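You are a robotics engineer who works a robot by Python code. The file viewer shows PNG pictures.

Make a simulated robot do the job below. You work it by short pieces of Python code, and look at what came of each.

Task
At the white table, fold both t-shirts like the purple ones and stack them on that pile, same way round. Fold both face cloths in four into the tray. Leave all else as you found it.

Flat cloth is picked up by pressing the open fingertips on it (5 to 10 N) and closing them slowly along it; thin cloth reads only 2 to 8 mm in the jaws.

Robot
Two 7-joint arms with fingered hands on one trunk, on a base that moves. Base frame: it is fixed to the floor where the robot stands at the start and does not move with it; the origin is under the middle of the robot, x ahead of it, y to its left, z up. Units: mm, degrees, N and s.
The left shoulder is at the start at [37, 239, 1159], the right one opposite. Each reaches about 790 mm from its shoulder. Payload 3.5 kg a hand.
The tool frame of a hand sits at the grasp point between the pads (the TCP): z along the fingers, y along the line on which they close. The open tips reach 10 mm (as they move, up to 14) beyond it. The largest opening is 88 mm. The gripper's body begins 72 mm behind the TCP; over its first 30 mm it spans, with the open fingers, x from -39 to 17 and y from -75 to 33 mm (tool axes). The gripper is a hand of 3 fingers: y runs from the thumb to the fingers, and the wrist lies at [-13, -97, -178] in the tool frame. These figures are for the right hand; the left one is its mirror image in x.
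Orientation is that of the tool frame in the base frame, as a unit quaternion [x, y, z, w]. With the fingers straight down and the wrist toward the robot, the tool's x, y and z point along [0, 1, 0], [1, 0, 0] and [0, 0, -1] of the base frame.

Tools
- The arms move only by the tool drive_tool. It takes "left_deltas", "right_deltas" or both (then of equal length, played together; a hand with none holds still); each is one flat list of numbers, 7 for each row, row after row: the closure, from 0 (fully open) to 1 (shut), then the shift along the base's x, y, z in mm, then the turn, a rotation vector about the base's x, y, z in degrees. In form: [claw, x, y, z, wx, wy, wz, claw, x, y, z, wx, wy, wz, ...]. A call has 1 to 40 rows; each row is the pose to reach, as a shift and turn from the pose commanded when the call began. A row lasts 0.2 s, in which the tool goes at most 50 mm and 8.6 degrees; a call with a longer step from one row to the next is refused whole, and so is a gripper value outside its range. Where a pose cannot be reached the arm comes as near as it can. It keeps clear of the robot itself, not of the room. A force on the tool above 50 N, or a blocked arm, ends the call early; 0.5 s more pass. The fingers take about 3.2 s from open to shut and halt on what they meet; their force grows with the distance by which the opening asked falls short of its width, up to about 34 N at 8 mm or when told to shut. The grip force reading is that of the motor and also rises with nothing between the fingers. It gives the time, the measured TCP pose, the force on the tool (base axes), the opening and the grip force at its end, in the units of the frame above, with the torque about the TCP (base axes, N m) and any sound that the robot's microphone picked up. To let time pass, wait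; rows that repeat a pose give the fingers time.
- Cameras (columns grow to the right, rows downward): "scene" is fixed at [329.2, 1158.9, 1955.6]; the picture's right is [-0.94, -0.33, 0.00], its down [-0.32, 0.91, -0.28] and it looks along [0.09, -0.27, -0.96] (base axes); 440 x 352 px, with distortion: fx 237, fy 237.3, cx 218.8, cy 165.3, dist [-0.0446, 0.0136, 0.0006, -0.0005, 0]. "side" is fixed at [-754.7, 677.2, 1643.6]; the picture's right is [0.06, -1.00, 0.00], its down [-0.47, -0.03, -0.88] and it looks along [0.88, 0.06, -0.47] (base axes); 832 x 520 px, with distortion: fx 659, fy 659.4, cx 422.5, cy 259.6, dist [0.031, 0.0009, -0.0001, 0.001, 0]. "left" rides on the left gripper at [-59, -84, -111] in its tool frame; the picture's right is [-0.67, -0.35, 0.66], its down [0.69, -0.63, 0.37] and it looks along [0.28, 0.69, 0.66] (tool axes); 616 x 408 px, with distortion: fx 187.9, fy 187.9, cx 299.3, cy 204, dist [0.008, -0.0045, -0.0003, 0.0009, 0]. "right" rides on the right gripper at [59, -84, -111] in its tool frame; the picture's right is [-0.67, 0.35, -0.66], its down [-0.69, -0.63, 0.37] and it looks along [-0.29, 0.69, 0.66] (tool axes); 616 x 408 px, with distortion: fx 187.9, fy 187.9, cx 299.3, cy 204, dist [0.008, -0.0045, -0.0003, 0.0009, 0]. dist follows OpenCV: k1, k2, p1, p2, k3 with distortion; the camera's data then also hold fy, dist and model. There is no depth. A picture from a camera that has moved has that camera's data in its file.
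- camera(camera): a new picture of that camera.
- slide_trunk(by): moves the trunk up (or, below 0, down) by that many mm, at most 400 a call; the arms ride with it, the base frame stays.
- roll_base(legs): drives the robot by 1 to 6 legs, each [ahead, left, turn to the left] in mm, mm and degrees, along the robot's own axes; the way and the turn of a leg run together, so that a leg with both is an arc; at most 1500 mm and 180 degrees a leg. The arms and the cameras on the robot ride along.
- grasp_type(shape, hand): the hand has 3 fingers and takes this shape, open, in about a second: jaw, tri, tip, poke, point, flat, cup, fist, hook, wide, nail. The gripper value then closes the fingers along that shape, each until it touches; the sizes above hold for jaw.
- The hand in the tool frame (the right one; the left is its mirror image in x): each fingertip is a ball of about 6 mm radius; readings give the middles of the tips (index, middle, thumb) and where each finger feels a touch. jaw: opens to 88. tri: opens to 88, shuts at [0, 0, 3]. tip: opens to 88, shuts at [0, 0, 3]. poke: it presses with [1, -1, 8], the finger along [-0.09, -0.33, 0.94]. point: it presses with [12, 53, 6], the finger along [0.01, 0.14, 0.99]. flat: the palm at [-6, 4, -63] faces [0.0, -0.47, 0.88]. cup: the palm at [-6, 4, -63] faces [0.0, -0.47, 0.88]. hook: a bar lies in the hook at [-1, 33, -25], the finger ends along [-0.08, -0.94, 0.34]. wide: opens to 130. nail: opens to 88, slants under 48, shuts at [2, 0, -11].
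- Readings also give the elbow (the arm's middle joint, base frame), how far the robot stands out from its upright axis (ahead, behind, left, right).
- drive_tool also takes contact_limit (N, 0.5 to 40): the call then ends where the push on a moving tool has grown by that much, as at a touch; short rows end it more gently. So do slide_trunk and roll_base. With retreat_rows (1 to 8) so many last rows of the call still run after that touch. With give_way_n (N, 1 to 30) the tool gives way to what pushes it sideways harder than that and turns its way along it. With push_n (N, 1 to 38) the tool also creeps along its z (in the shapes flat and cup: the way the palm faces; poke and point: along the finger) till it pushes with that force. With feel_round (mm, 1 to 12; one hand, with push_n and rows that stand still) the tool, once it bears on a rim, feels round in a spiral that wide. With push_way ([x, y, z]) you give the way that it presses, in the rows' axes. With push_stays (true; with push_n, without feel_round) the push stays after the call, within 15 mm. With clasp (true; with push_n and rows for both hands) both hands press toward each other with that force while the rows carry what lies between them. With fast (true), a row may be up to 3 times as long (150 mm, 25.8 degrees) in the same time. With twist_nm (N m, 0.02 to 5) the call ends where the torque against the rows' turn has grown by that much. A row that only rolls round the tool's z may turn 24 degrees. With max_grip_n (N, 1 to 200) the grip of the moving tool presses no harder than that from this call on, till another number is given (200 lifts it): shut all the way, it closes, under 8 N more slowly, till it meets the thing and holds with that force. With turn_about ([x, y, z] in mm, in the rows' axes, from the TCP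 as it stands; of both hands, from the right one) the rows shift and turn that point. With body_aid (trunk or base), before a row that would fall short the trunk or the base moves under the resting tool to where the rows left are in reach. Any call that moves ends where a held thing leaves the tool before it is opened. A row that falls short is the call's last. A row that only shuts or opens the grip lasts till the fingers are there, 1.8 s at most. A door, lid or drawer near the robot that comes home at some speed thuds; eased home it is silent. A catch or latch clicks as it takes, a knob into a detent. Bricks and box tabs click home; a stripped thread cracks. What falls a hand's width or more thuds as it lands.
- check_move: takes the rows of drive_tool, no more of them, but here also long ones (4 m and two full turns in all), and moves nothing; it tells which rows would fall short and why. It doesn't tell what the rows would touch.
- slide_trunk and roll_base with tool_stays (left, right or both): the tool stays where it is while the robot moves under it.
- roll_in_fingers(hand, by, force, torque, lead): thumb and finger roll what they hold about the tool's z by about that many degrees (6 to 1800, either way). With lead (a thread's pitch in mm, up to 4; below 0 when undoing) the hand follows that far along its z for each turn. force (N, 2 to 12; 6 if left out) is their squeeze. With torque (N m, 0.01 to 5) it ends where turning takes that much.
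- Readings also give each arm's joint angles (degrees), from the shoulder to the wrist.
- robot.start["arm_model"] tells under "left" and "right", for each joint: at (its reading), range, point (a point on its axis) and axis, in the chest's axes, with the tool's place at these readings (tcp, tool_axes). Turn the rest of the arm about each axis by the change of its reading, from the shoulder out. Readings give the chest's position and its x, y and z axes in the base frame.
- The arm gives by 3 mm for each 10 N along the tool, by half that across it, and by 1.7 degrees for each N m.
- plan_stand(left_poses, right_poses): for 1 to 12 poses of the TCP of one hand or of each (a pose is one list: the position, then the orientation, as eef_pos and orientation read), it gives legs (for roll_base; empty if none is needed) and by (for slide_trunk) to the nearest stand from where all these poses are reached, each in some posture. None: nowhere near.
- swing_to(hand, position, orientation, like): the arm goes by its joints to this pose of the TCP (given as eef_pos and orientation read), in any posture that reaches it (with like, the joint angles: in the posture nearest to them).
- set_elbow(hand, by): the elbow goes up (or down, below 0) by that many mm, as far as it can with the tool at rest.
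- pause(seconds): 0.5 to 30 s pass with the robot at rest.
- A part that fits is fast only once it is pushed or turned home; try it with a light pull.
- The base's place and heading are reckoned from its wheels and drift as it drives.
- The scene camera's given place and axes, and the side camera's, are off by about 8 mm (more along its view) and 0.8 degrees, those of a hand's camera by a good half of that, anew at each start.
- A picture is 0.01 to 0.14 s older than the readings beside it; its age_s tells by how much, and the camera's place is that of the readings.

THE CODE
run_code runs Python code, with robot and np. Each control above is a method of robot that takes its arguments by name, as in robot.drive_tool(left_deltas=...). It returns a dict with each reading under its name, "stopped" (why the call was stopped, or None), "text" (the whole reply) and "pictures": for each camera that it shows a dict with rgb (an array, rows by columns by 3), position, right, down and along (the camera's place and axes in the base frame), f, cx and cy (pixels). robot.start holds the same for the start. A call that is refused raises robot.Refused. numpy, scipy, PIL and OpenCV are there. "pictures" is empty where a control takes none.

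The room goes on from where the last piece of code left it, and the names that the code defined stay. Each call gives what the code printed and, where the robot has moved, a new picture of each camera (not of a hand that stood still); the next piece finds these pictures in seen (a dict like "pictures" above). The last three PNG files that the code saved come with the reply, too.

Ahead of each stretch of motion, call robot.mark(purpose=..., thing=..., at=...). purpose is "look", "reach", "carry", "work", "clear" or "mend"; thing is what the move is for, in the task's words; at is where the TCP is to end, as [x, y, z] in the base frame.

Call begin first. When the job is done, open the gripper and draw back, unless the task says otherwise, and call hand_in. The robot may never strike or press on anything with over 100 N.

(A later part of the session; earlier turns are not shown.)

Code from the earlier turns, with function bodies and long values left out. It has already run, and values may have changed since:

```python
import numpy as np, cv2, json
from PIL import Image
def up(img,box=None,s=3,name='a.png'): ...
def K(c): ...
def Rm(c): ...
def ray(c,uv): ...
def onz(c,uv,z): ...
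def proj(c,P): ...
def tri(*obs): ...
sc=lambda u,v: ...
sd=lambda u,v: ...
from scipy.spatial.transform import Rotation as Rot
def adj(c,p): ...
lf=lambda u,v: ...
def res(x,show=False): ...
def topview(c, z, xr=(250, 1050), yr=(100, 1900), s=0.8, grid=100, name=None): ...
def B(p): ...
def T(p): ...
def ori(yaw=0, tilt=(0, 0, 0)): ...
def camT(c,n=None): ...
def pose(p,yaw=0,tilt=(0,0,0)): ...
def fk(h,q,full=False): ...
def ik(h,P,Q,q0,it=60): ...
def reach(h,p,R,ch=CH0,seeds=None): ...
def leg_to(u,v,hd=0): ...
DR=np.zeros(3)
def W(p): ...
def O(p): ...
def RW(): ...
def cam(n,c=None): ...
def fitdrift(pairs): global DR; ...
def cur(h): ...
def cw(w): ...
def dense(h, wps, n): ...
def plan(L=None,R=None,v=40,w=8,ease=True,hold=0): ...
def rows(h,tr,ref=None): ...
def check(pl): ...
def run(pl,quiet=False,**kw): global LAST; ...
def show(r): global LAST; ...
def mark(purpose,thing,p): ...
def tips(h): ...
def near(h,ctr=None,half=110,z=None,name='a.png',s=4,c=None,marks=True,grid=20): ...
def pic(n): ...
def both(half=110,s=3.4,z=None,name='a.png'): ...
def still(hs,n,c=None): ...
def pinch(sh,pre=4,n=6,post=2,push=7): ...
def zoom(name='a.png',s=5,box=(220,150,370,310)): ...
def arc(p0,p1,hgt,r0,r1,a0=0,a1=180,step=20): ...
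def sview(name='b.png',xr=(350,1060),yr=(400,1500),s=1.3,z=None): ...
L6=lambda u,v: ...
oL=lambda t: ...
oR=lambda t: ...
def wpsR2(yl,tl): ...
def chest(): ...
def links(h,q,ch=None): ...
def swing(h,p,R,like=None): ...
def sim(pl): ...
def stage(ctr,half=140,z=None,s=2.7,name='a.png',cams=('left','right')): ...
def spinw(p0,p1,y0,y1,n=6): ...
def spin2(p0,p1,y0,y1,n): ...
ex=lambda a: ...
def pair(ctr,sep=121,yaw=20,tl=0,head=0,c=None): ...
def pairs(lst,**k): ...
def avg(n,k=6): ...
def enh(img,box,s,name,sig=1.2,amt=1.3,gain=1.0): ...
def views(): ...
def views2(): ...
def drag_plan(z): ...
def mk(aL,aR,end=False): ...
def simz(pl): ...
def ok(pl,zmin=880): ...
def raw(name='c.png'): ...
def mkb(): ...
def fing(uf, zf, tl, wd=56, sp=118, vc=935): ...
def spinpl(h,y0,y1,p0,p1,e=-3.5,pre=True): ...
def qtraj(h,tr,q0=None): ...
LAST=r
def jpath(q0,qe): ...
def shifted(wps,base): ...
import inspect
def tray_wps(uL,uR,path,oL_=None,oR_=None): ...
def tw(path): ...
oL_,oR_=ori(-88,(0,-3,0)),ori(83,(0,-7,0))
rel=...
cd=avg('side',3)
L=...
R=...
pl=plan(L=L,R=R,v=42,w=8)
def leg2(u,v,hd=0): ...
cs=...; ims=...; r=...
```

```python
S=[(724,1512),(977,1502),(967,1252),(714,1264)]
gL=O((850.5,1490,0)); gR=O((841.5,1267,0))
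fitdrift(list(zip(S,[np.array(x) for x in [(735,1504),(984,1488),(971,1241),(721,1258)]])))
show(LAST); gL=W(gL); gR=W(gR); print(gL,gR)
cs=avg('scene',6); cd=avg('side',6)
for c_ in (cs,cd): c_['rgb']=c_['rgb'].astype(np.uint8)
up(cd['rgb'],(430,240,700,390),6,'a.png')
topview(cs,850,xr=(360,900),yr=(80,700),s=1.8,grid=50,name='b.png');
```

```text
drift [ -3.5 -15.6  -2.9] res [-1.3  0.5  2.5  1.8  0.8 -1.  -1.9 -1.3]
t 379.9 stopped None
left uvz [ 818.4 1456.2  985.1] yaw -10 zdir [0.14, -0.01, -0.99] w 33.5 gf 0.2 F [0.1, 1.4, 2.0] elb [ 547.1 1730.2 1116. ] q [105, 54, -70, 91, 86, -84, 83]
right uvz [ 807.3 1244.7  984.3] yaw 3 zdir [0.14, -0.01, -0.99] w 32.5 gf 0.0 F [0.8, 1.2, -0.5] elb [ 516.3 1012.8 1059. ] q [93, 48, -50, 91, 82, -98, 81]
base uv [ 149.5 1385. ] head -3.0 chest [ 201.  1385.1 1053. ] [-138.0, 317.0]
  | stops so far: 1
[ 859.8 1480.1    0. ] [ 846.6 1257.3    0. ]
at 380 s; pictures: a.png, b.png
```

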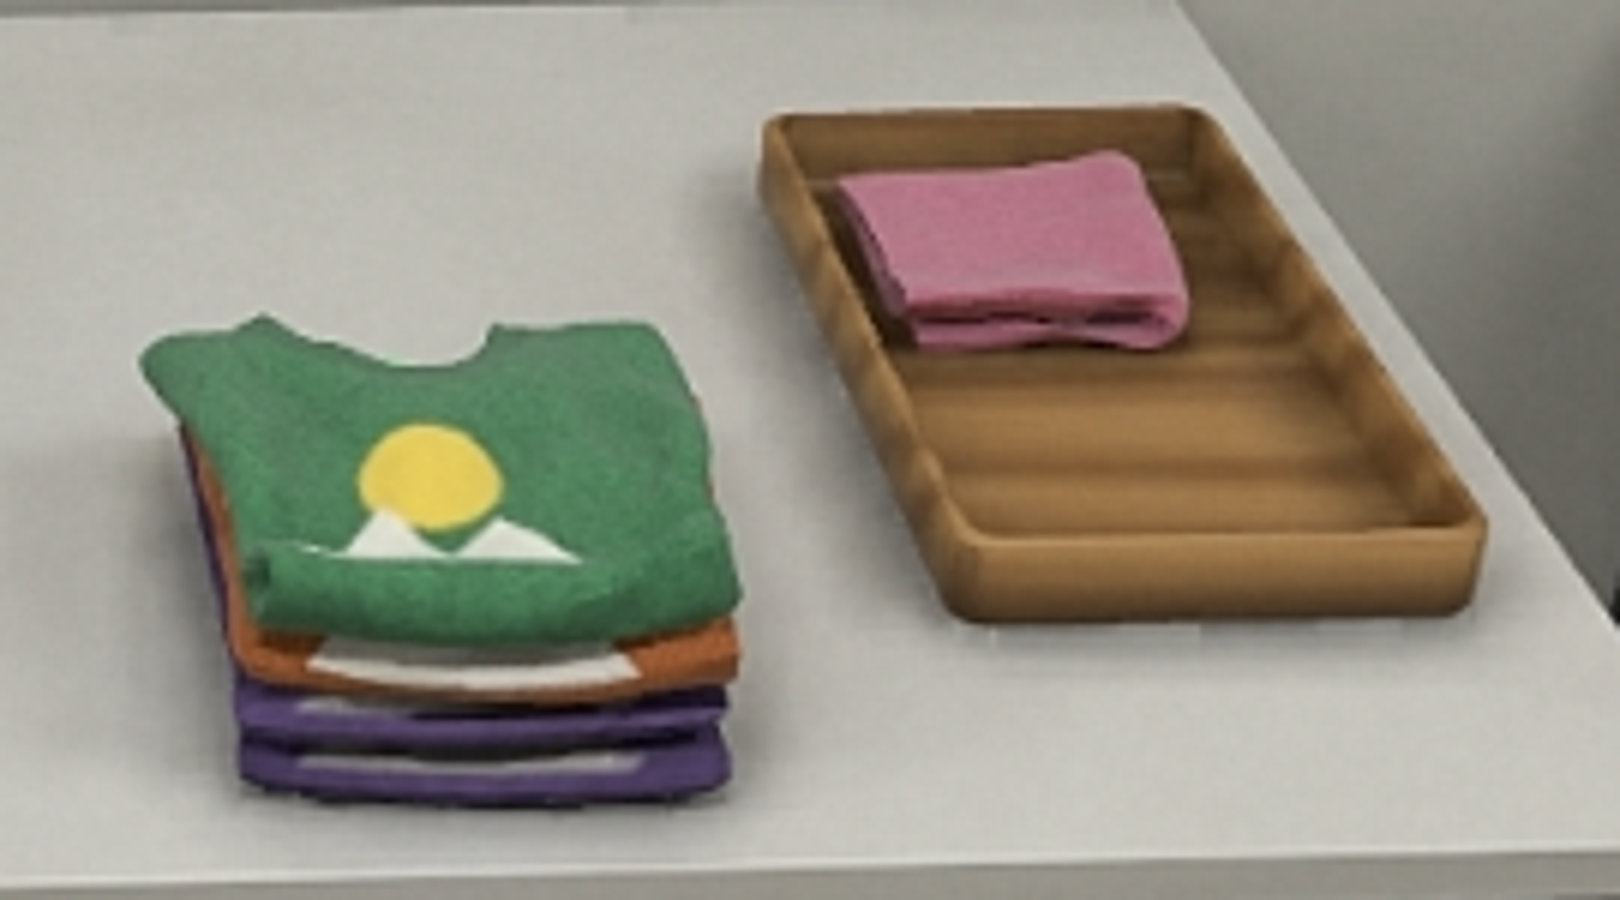

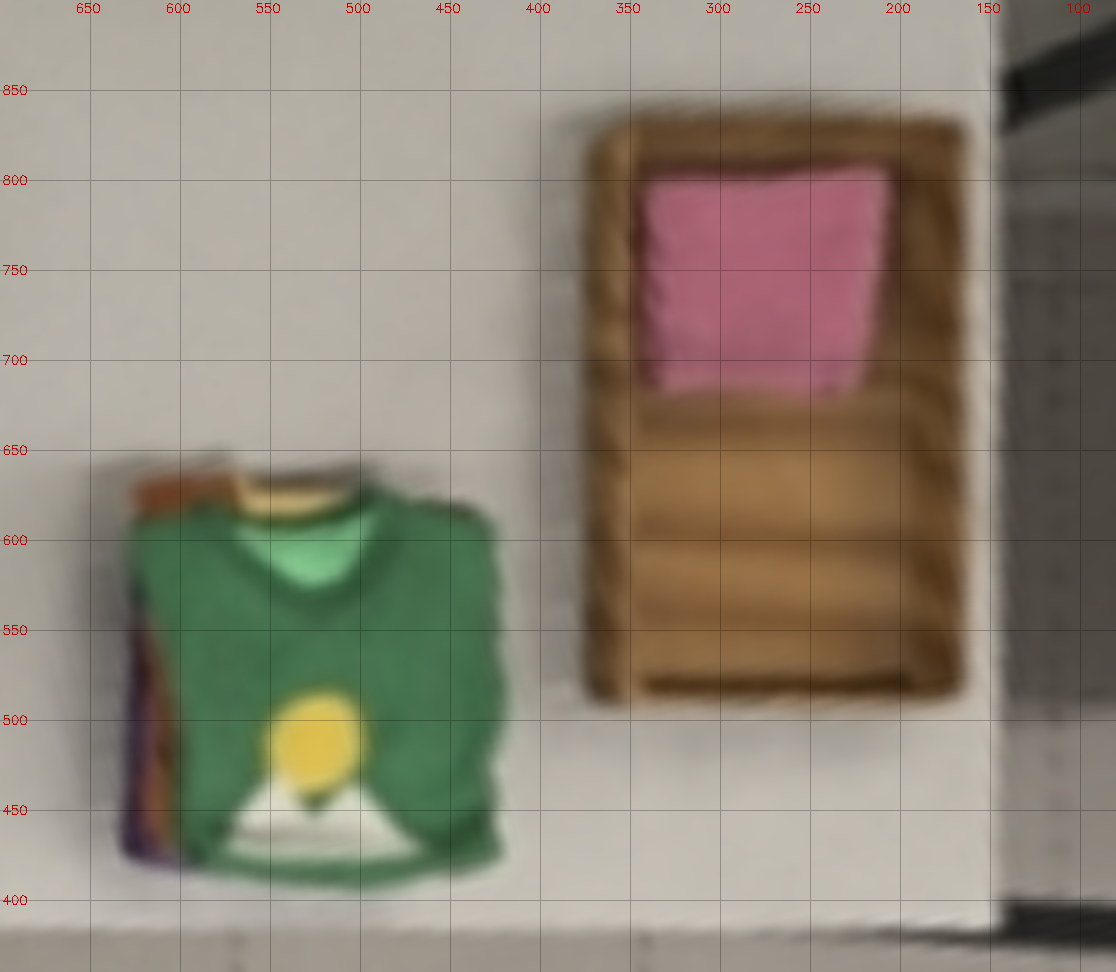

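```python
L=[((850,1475,880),ori(-9.4,(0,-2,0)),cw(34)),((859.5,1480,822),ori(-9.4),cw(34)),((859.8,1480,806),ori(-9.4),cw(34))]
R=[((838,1254,880),ori(2.6,(0,-2,0)),cw(34)),((846.4,1257,822),ori(2.6),cw(34)),((846.6,1257,806),ori(2.6),cw(34))]
pl=plan(L=L,R=R,v=36)
if ok(pl,880):
    mark('reach','blue face cloth',(853,1369,793))
    run(pl); both(half=140,s=3,z=783); print(tips('left'),tips('right'))
```

```text
7 rows in reach
{'left': (1022, 0, 90, [90.0, 45.0, -73.0, 72.0, 76.0, -66.0, 68.0]), 'right': (976, 0, 89, [83.0, 35.0, -56.0, 69.0, 68.0, -79.0, 69.0])}
t 382.0 stopped None
left uvz [ 860.3 1480.5  805.6] yaw -10 zdir [-0.0, -0.0, -1.0] w 33.7 gf 0.1 F [1.2, 0.6, 3.1] elb [ 557.  1708.5 1021. ] q [89, 44, -72, 73, 76, -67, 69]
right uvz [ 847.2 1257.4  805.9] yaw 3 zdir [-0.0, -0.0, -1.0] w 32.5 gf 0.1 F [0.8, 0.9, 0.0] elb [ 523.3 1059.3  977. ] q [82, 35, -56, 70, 67, -79, 69]
base uv [ 149.5 1384.8] head -3.0 chest [ 201.5 1385.8 1053. ] [-138.0, 317.0]
  | left joints allow a turn about the tool's z of: [70.0, -70.0] | right joints allow a turn about the tool's z of: [70.0, -70.0] | stops so far: 1
[[ 881.3 1472.   802.2]
 [ 883.5 1485.3  802. ]
 [ 838.1 1484.7  802.5]] [[ 869.1 1263.9  803.1]
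 [ 871.2 1248.8  802. ]
 [ 823.5 1255.5  803. ]]
at 382 s; pictures: scene, right, left, side, a.png
```

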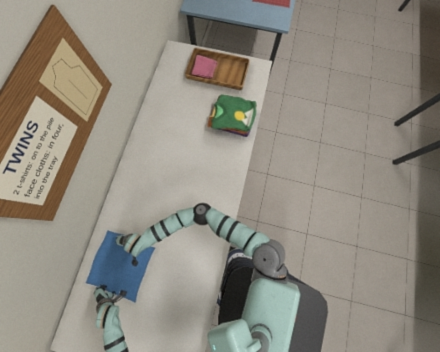

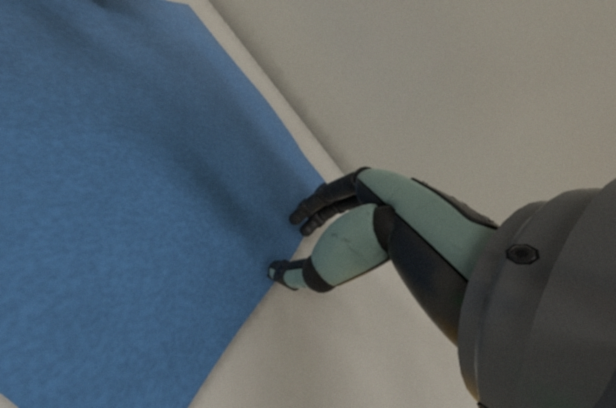

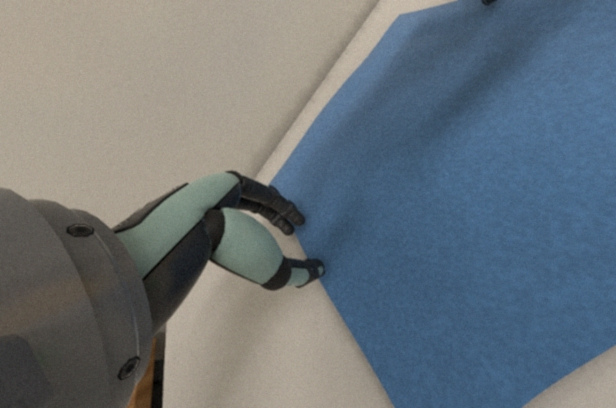

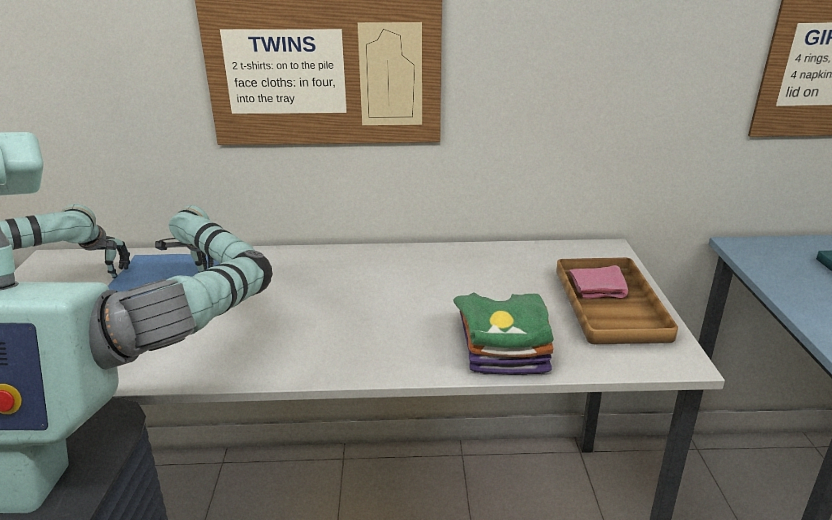

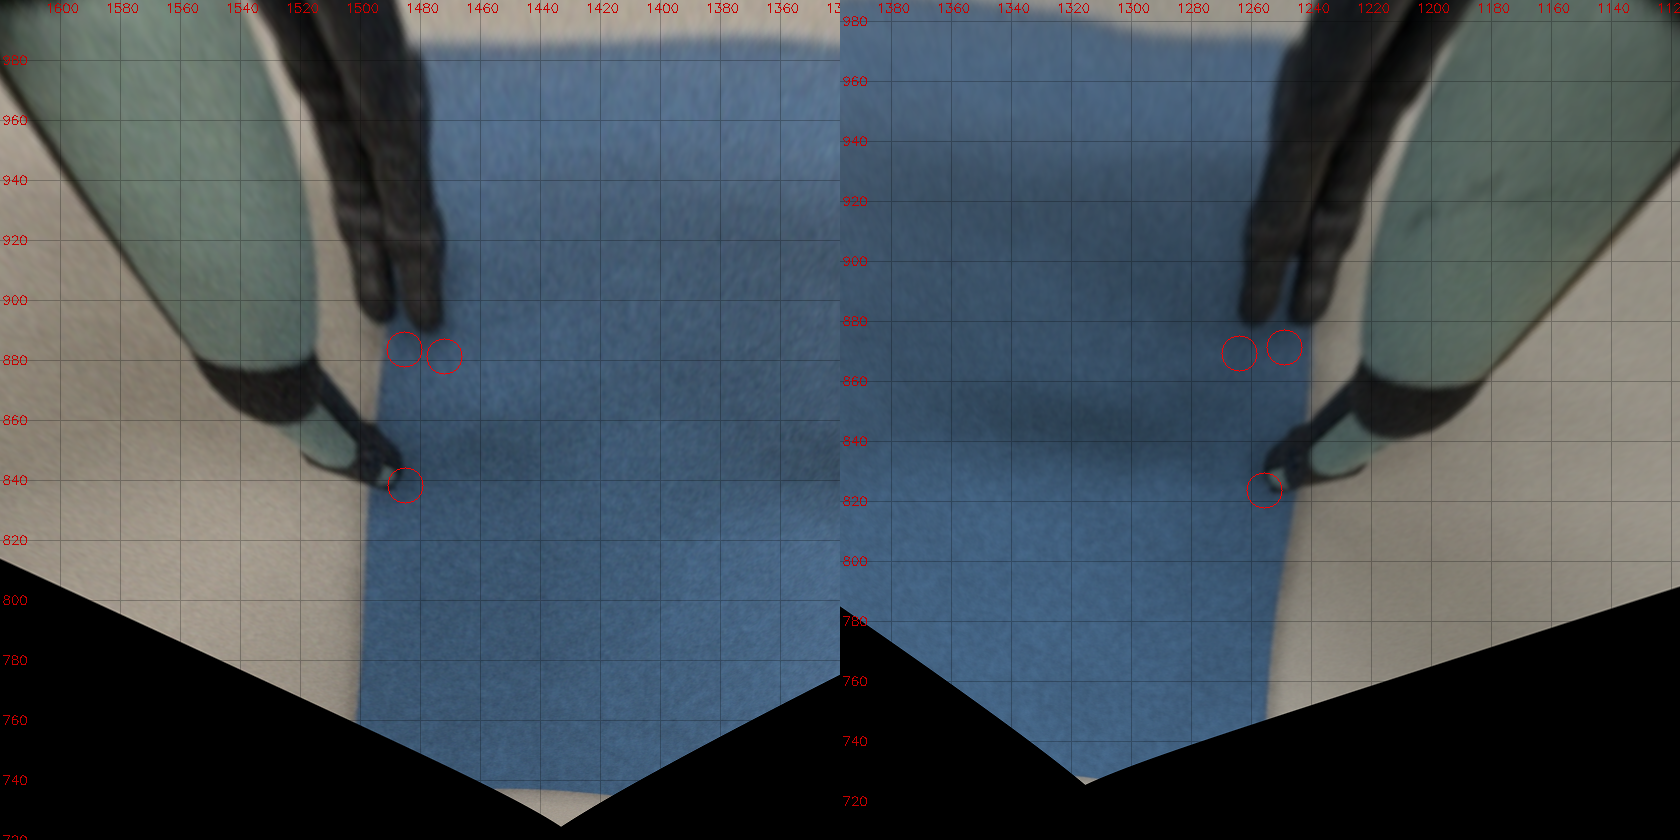

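```python
pl=plan(L=[((860.5,1477.5,793),ori(-9.4),cw(34))],R=[((848.5,1259.5,793),ori(2.6),cw(34))],v=8,ease=False)
mark('work','blue face cloth',(854,1369,790))
run(pl,quiet=True); r=pinch({'left':(0,0),'right':(0,0)},pre=3,n=8,push=7); zoom()
```

```text
t 387.7 stopped None
left uvz [ 859.9 1477.2  791.9] yaw -9 zdir [0.0, -0.0, -1.0] w 8.7 gf 11.7 F [2.2, 0.1, 7.5] elb [ 558.2 1703.2 1016. ] q [89, 43, -74, 71, 74, -65, 69]
right uvz [ 848.4 1260.8  791. ] yaw 3 zdir [0.01, -0.0, -1.0] w 11.9 gf 11.7 F [2.3, 3.7, 8.0] elb [ 522.2 1065.5  969. ] q [81, 33, -56, 68, 65, -77, 68]
base uv [ 149.5 1384.8] head -3.0 chest [ 199.4 1386.  1053.8] [-138.0, 317.0]
  | left joints allow a turn about the tool's z of: [70.0, -70.0] | right joints allow a turn about the tool's z of: [60.0, -60.0] | stops so far: 1
at 388 s; pictures: scene, right, left, side, a.png
```

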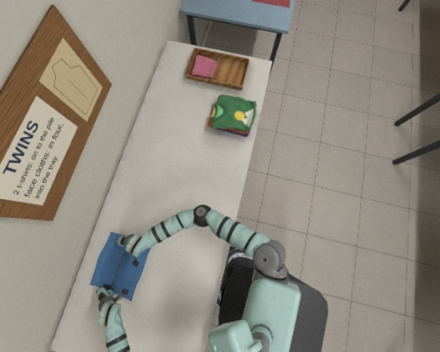

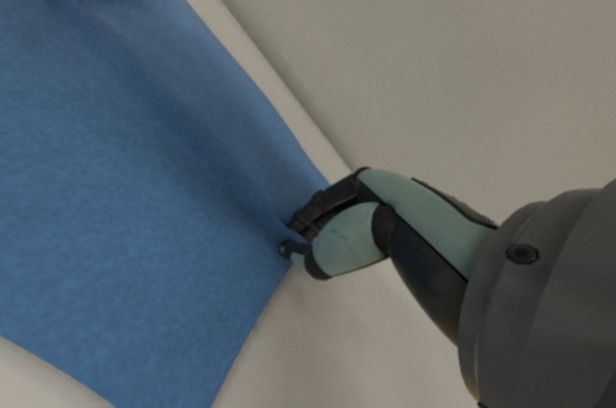

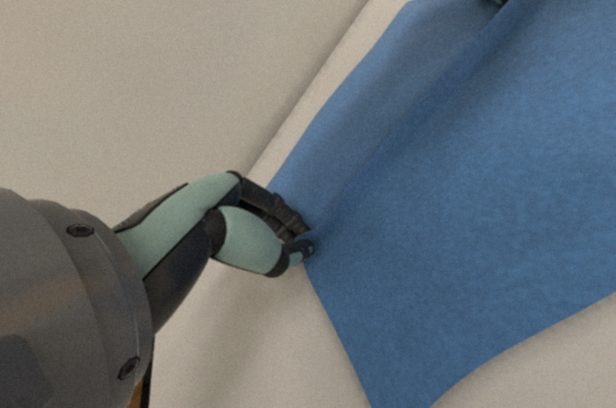

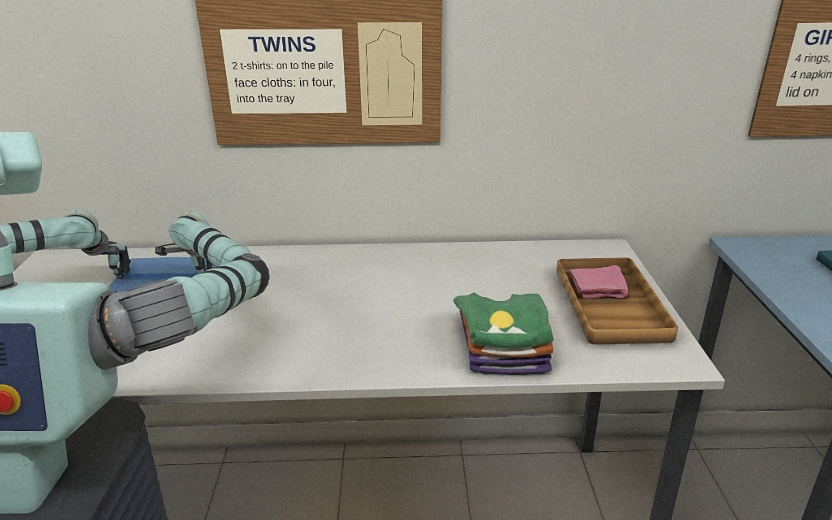

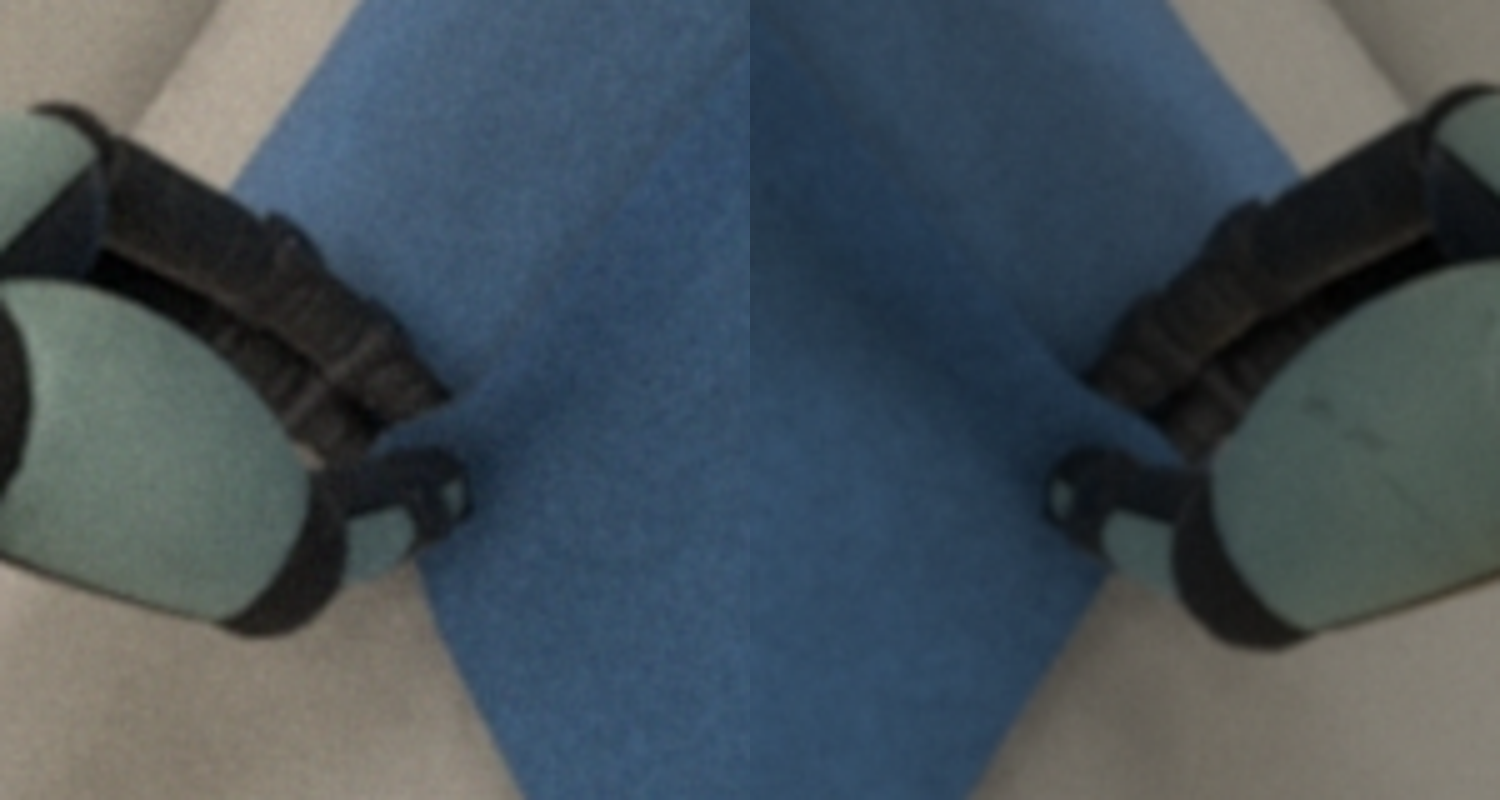

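```python
hd=-3.1; sep=217
def pb(u,z,tl,c=1,sep_=None,vc=1369):
    d=Rot.from_euler('z',hd,degrees=True).apply([u-854,0,0])
    return pair((854+d[0],vc+d[1],z),sep_ or sep,6,tl,hd,c)
def pbl(lst): 
    w=[pb(*a) for a in lst]; return dict(L=[a for a,b in w],R=[b for a,b in w])
pl=plan(**pbl([(854,808,0),(852,860,-3),(842,925,-8)]),v=22)
if ok(pl,880):
    mark('work','blue face cloth',(842,1370,925))
    run(pl); raw()
```

```text
8 rows in reach
{'left': (1019, 0, 86, [98.0, 53.0, -71.0, 86.0, 78.0, -75.0, 77.0]), 'right': (972, 0, 82, [89.0, 41.0, -52.0, 82.0, 71.0, -90.0, 77.0])}
t 389.9 stopped None
left uvz [ 848.5 1479.   923.2] yaw -9 zdir [0.14, 0.01, -0.99] w 4.1 gf 12.0 F [0.5, -0.5, 1.7] elb [ 550.5 1732.7 1077. ] q [97, 52, -69, 86, 77, -78, 78]
right uvz [ 836.5 1260.8  922.3] yaw 3 zdir [0.14, 0.0, -0.99] w 11.7 gf 11.8 F [0.9, 2.4, 0.2] elb [ 524.  1036.9 1019. ] q [88, 41, -51, 83, 71, -90, 77]
base uv [ 149.5 1384.8] head -3.0 chest [ 201.2 1385.8 1053.6] [-138.0, 317.0]
  | left joints allow a turn about the tool's z of: [90.0, -100.0] | right joints allow a turn about the tool's z of: [90.0, -90.0] | stops so far: 1
at 391 s; pictures: scene, right, left, side, c.png
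```

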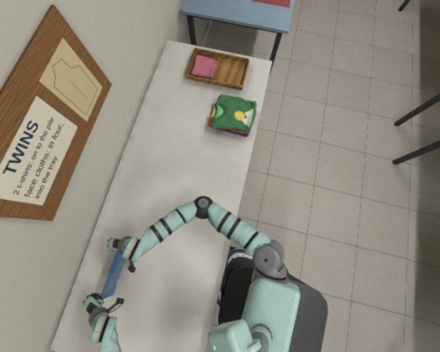

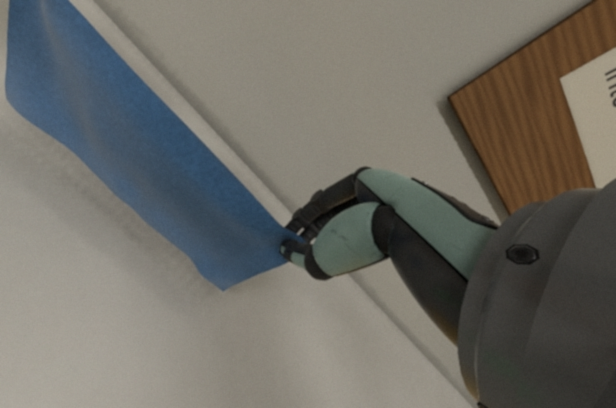

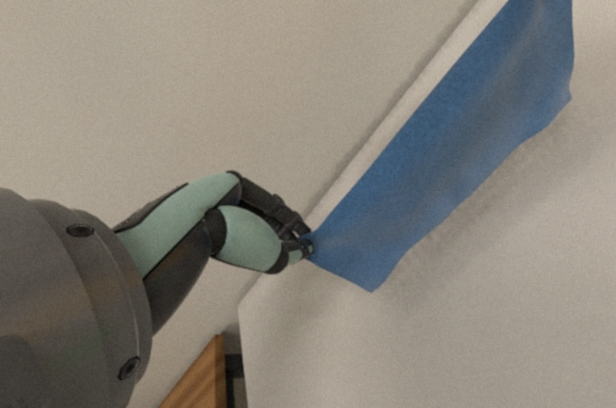

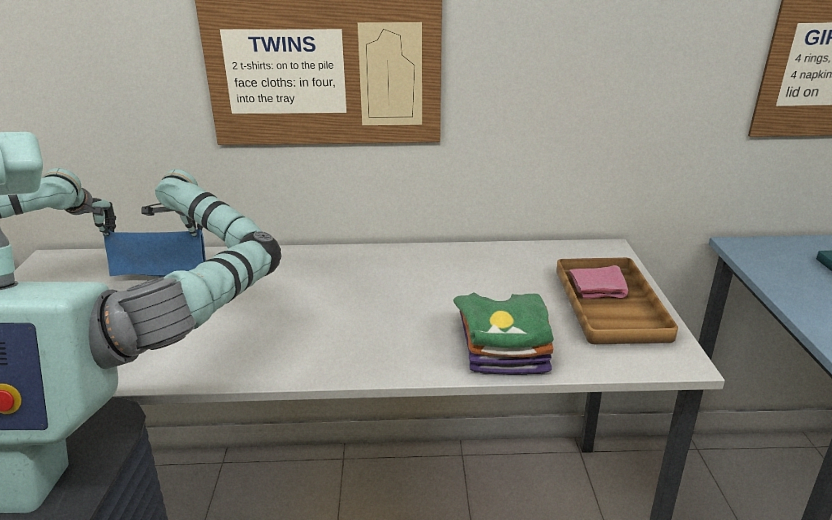

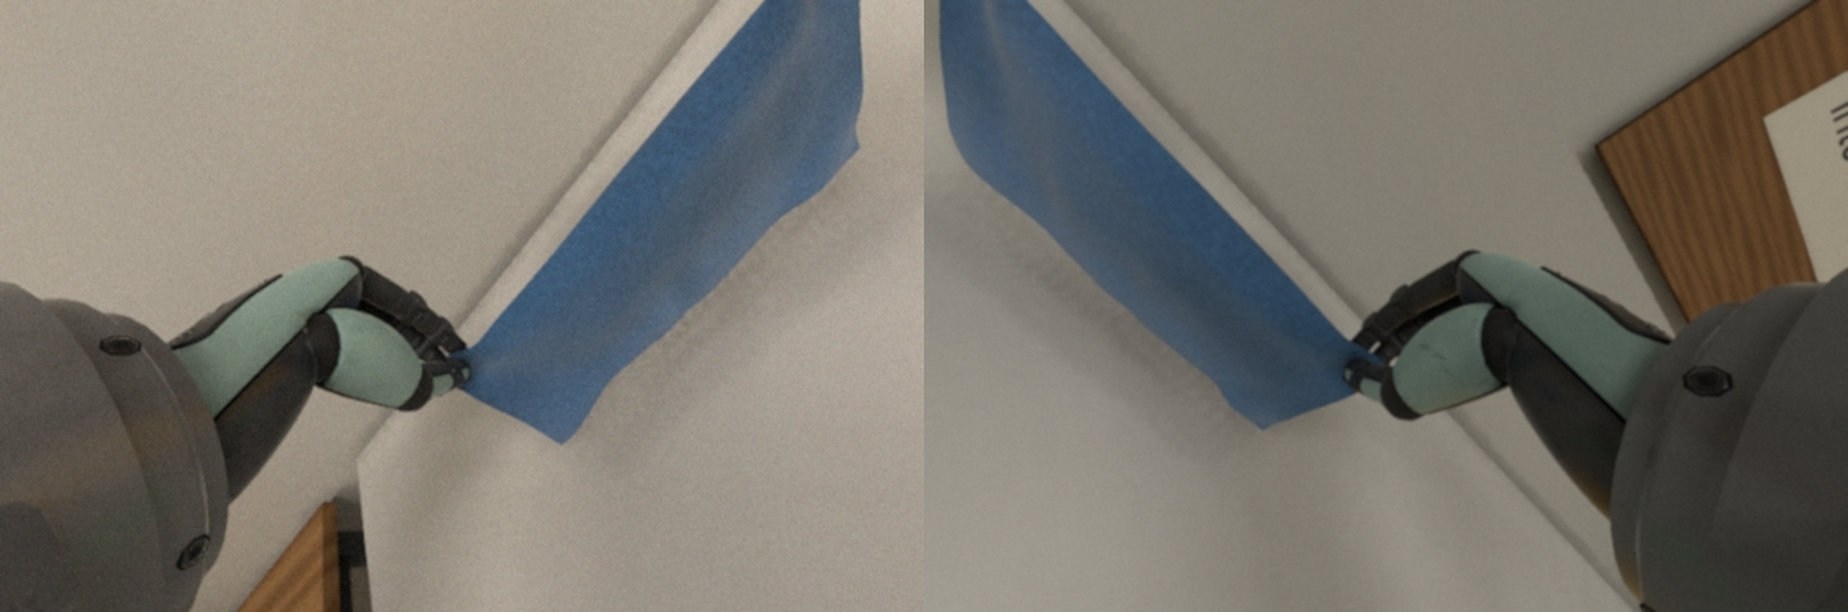

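```python
sep=215.5
pl=plan(**pbl([(827,906,-9),(799,889,-12),(765,861,-12),(738,827,-10),(720,795,-8)]),v=20)
if ok(pl,880):
    mark('work','blue face cloth',(720,1376,795))
    run(pl); both(half=150,s=2.8,z=786); raw()
```

```text
11 rows in reach
{'left': (1014, 0, 115, [81.0, 58.0, -75.0, 115.0, 56.0, -82.0, 105.0]), 'right': (939, 0, 112, [69.0, 46.0, -58.0, 112.0, 56.0, -96.0, 99.0])}
t 395.0 stopped None
left uvz [ 725.3 1483.2  795.5] yaw -9 zdir [0.14, -0.0, -0.99] w 3.7 gf 11.8 F [0.5, 0.7, 5.3] elb [ 522.4 1781.4 1019. ] q [82, 58, -76, 116, 56, -82, 106]
right uvz [ 713.6 1268.2  794.5] yaw 3 zdir [0.14, 0.0, -0.99] w 11.6 gf 12.2 F [1.3, 0.8, 1.9] elb [475.1 987.6 941. ] q [69, 46, -58, 113, 56, -95, 100]
base uv [ 149.5 1384.8] head -3.0 chest [ 199.9 1385.9 1053.6] [-138.0, 317.0]
  | left joints allow a turn about the tool's z of: [50.0, -50.0] | right joints allow a turn about the tool's z of: [50.0, -300.0] | stops so far: 1
at 395 s; pictures: scene, right, left, side, a.png, c.png
```

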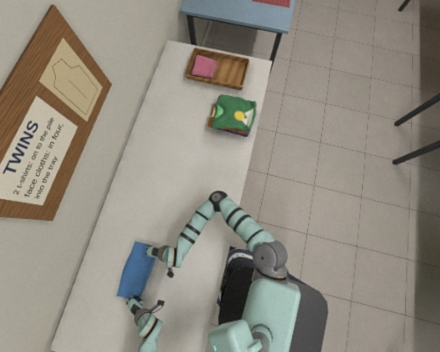

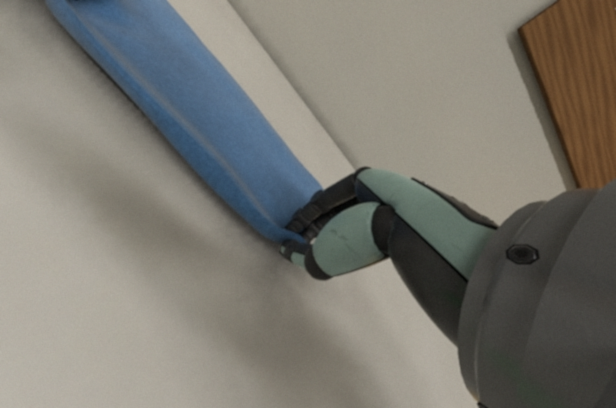

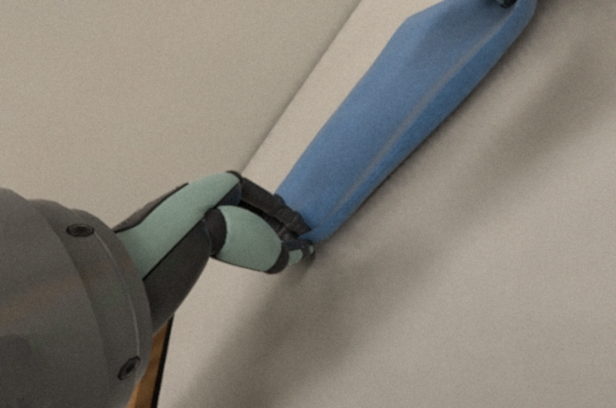

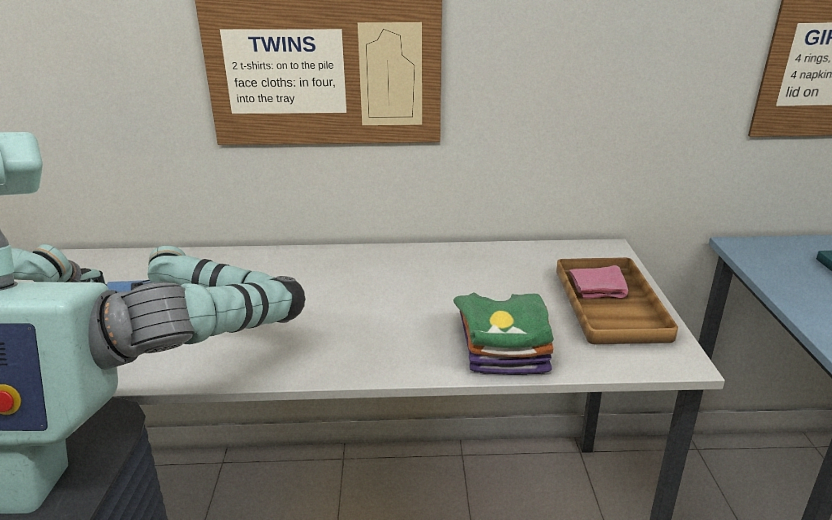

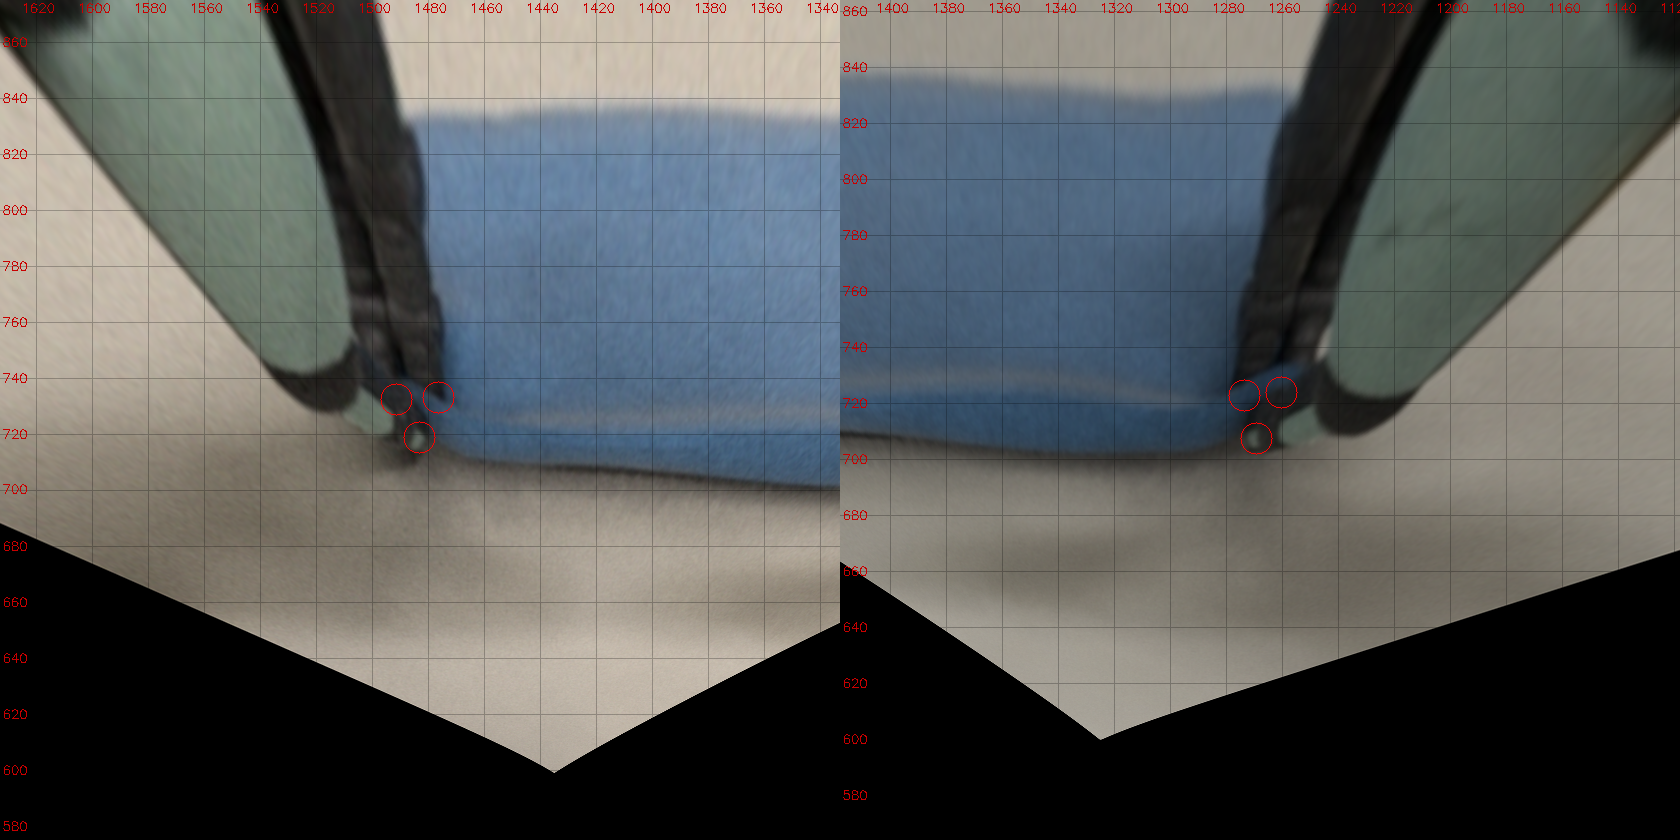

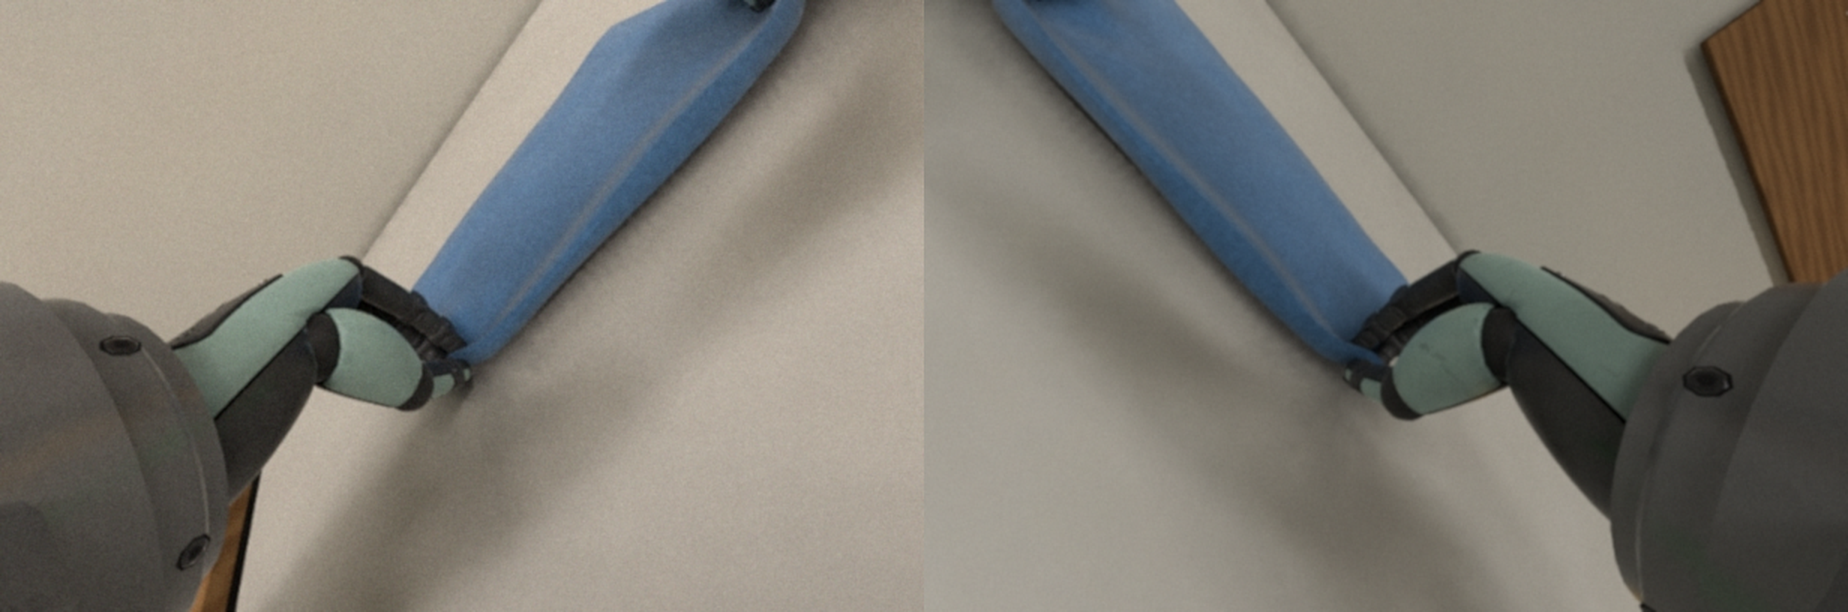

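```python
rel=pbl([(719,796,-7,cw(12)),(717,797,-5,cw(18)),(715,799,-3,cw(23)),(714,804,-1,cw(26)),(714,815,0,cw(27)),(715,830,0,cw(29))])
pl0={'left':rel['L'],'right':rel['R']}
mark('clear','blue face cloth',(715,1376,830))
if ok(pl0,880):
    run(pl0); both(half=150,s=2.8,z=786)
    L=[((720,1478,852),ori(-22),cw(34)),((721,1462,868),ori(-60),cw(36)),((722,1425,862),ori(-86),cw(36)),((722,1378,835),ori(-91),cw(36))]
    R=[((730,1272,852),ori(15,(0,-1,0)),cw(34)),((785,1288,868),ori(52,(0,-5,0)),cw(36)),((810,1325,862),ori(76,(0,-6,0)),cw(36)),((812,1373,835),ori(81,(0,-6,0)),cw(36))]
    pl=plan(L=L,R=R,v=36,w=8); print(ok(pl,880))
    for h in pl: print(qtraj(h,pl[h]).round().astype(int)[::2])
```

```text
6 rows in reach
{'left': (1020, 0, 115, [89.0, 60.0, -75.0, 113.0, 73.0, -82.0, 99.0]), 'right': (941, 0, 111, [75.0, 47.0, -55.0, 110.0, 73.0, -102.0, 98.0])}
t 396.7 stopped None
left uvz [ 720.9 1484.3  829.3] yaw -9 zdir [0.0, 0.0, -1.0] w 28.7 gf 0.0 F [1.0, 0.9, 0.8] elb [ 525.4 1781.  1049. ] q [89, 61, -75, 114, 73, -83, 100]
right uvz [ 709.8 1268.7  829.6] yaw 3 zdir [-0.0, -0.0, -1.0] w 27.5 gf 0.0 F [3.1, 1.4, 0.1] elb [492.  992.2 975. ] q [76, 48, -56, 110, 74, -102, 99]
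base uv [ 149.5 1384.8] head -3.0 chest [ 200.9 1385.8 1052.6] [-138.0, 317.0]
  | left joints allow a turn about the tool's z of: [150.0, -60.0] | right joints allow a turn about the tool's z of: [50.0, -150.0] | stops so far: 1
13 rows in reach
{'left': (1013, 0, 114, [88.0, 43.0, -65.0, 81.0, 123.0, -71.0, -19.0]), 'right': (976, 0, 109, [88.0, 21.0, -46.0, 48.0, 108.0, -81.0, -28.0])}
True
[[  89   62  -74  114   74  -80   94    0 1052]
 [  89   64  -71  112   80  -70   71    0 1059]
 [  88   65  -69  109   89  -62   47    0 1060]
 [  88   63  -67  103  102  -60   22    0 1055]
 [  87   59  -65   96  115  -64    0    0 1044]
 [  87   51  -63   87  125  -71  -15    0 1030]
 [  88   43  -65   81  123  -71  -19    0 1013]]
[[ 77  48 -55 109  74 -98  93   0 976]
 [ 77  48 -52 103  77 -87  69   0 982]
 [ 78  47 -49  95  82 -78  44   0 983]
 [ 80  43 -47  85  92 -75  19   0 983]
 [ 82  38 -46  73 102 -77  -3   0 985]
 [ 86  29 -45  58 109 -82 -21   0 990]
 [ 88  21 -46  48 108 -81 -28   0 987]]
at 397 s; pictures: scene, right, left, side, a.png
```

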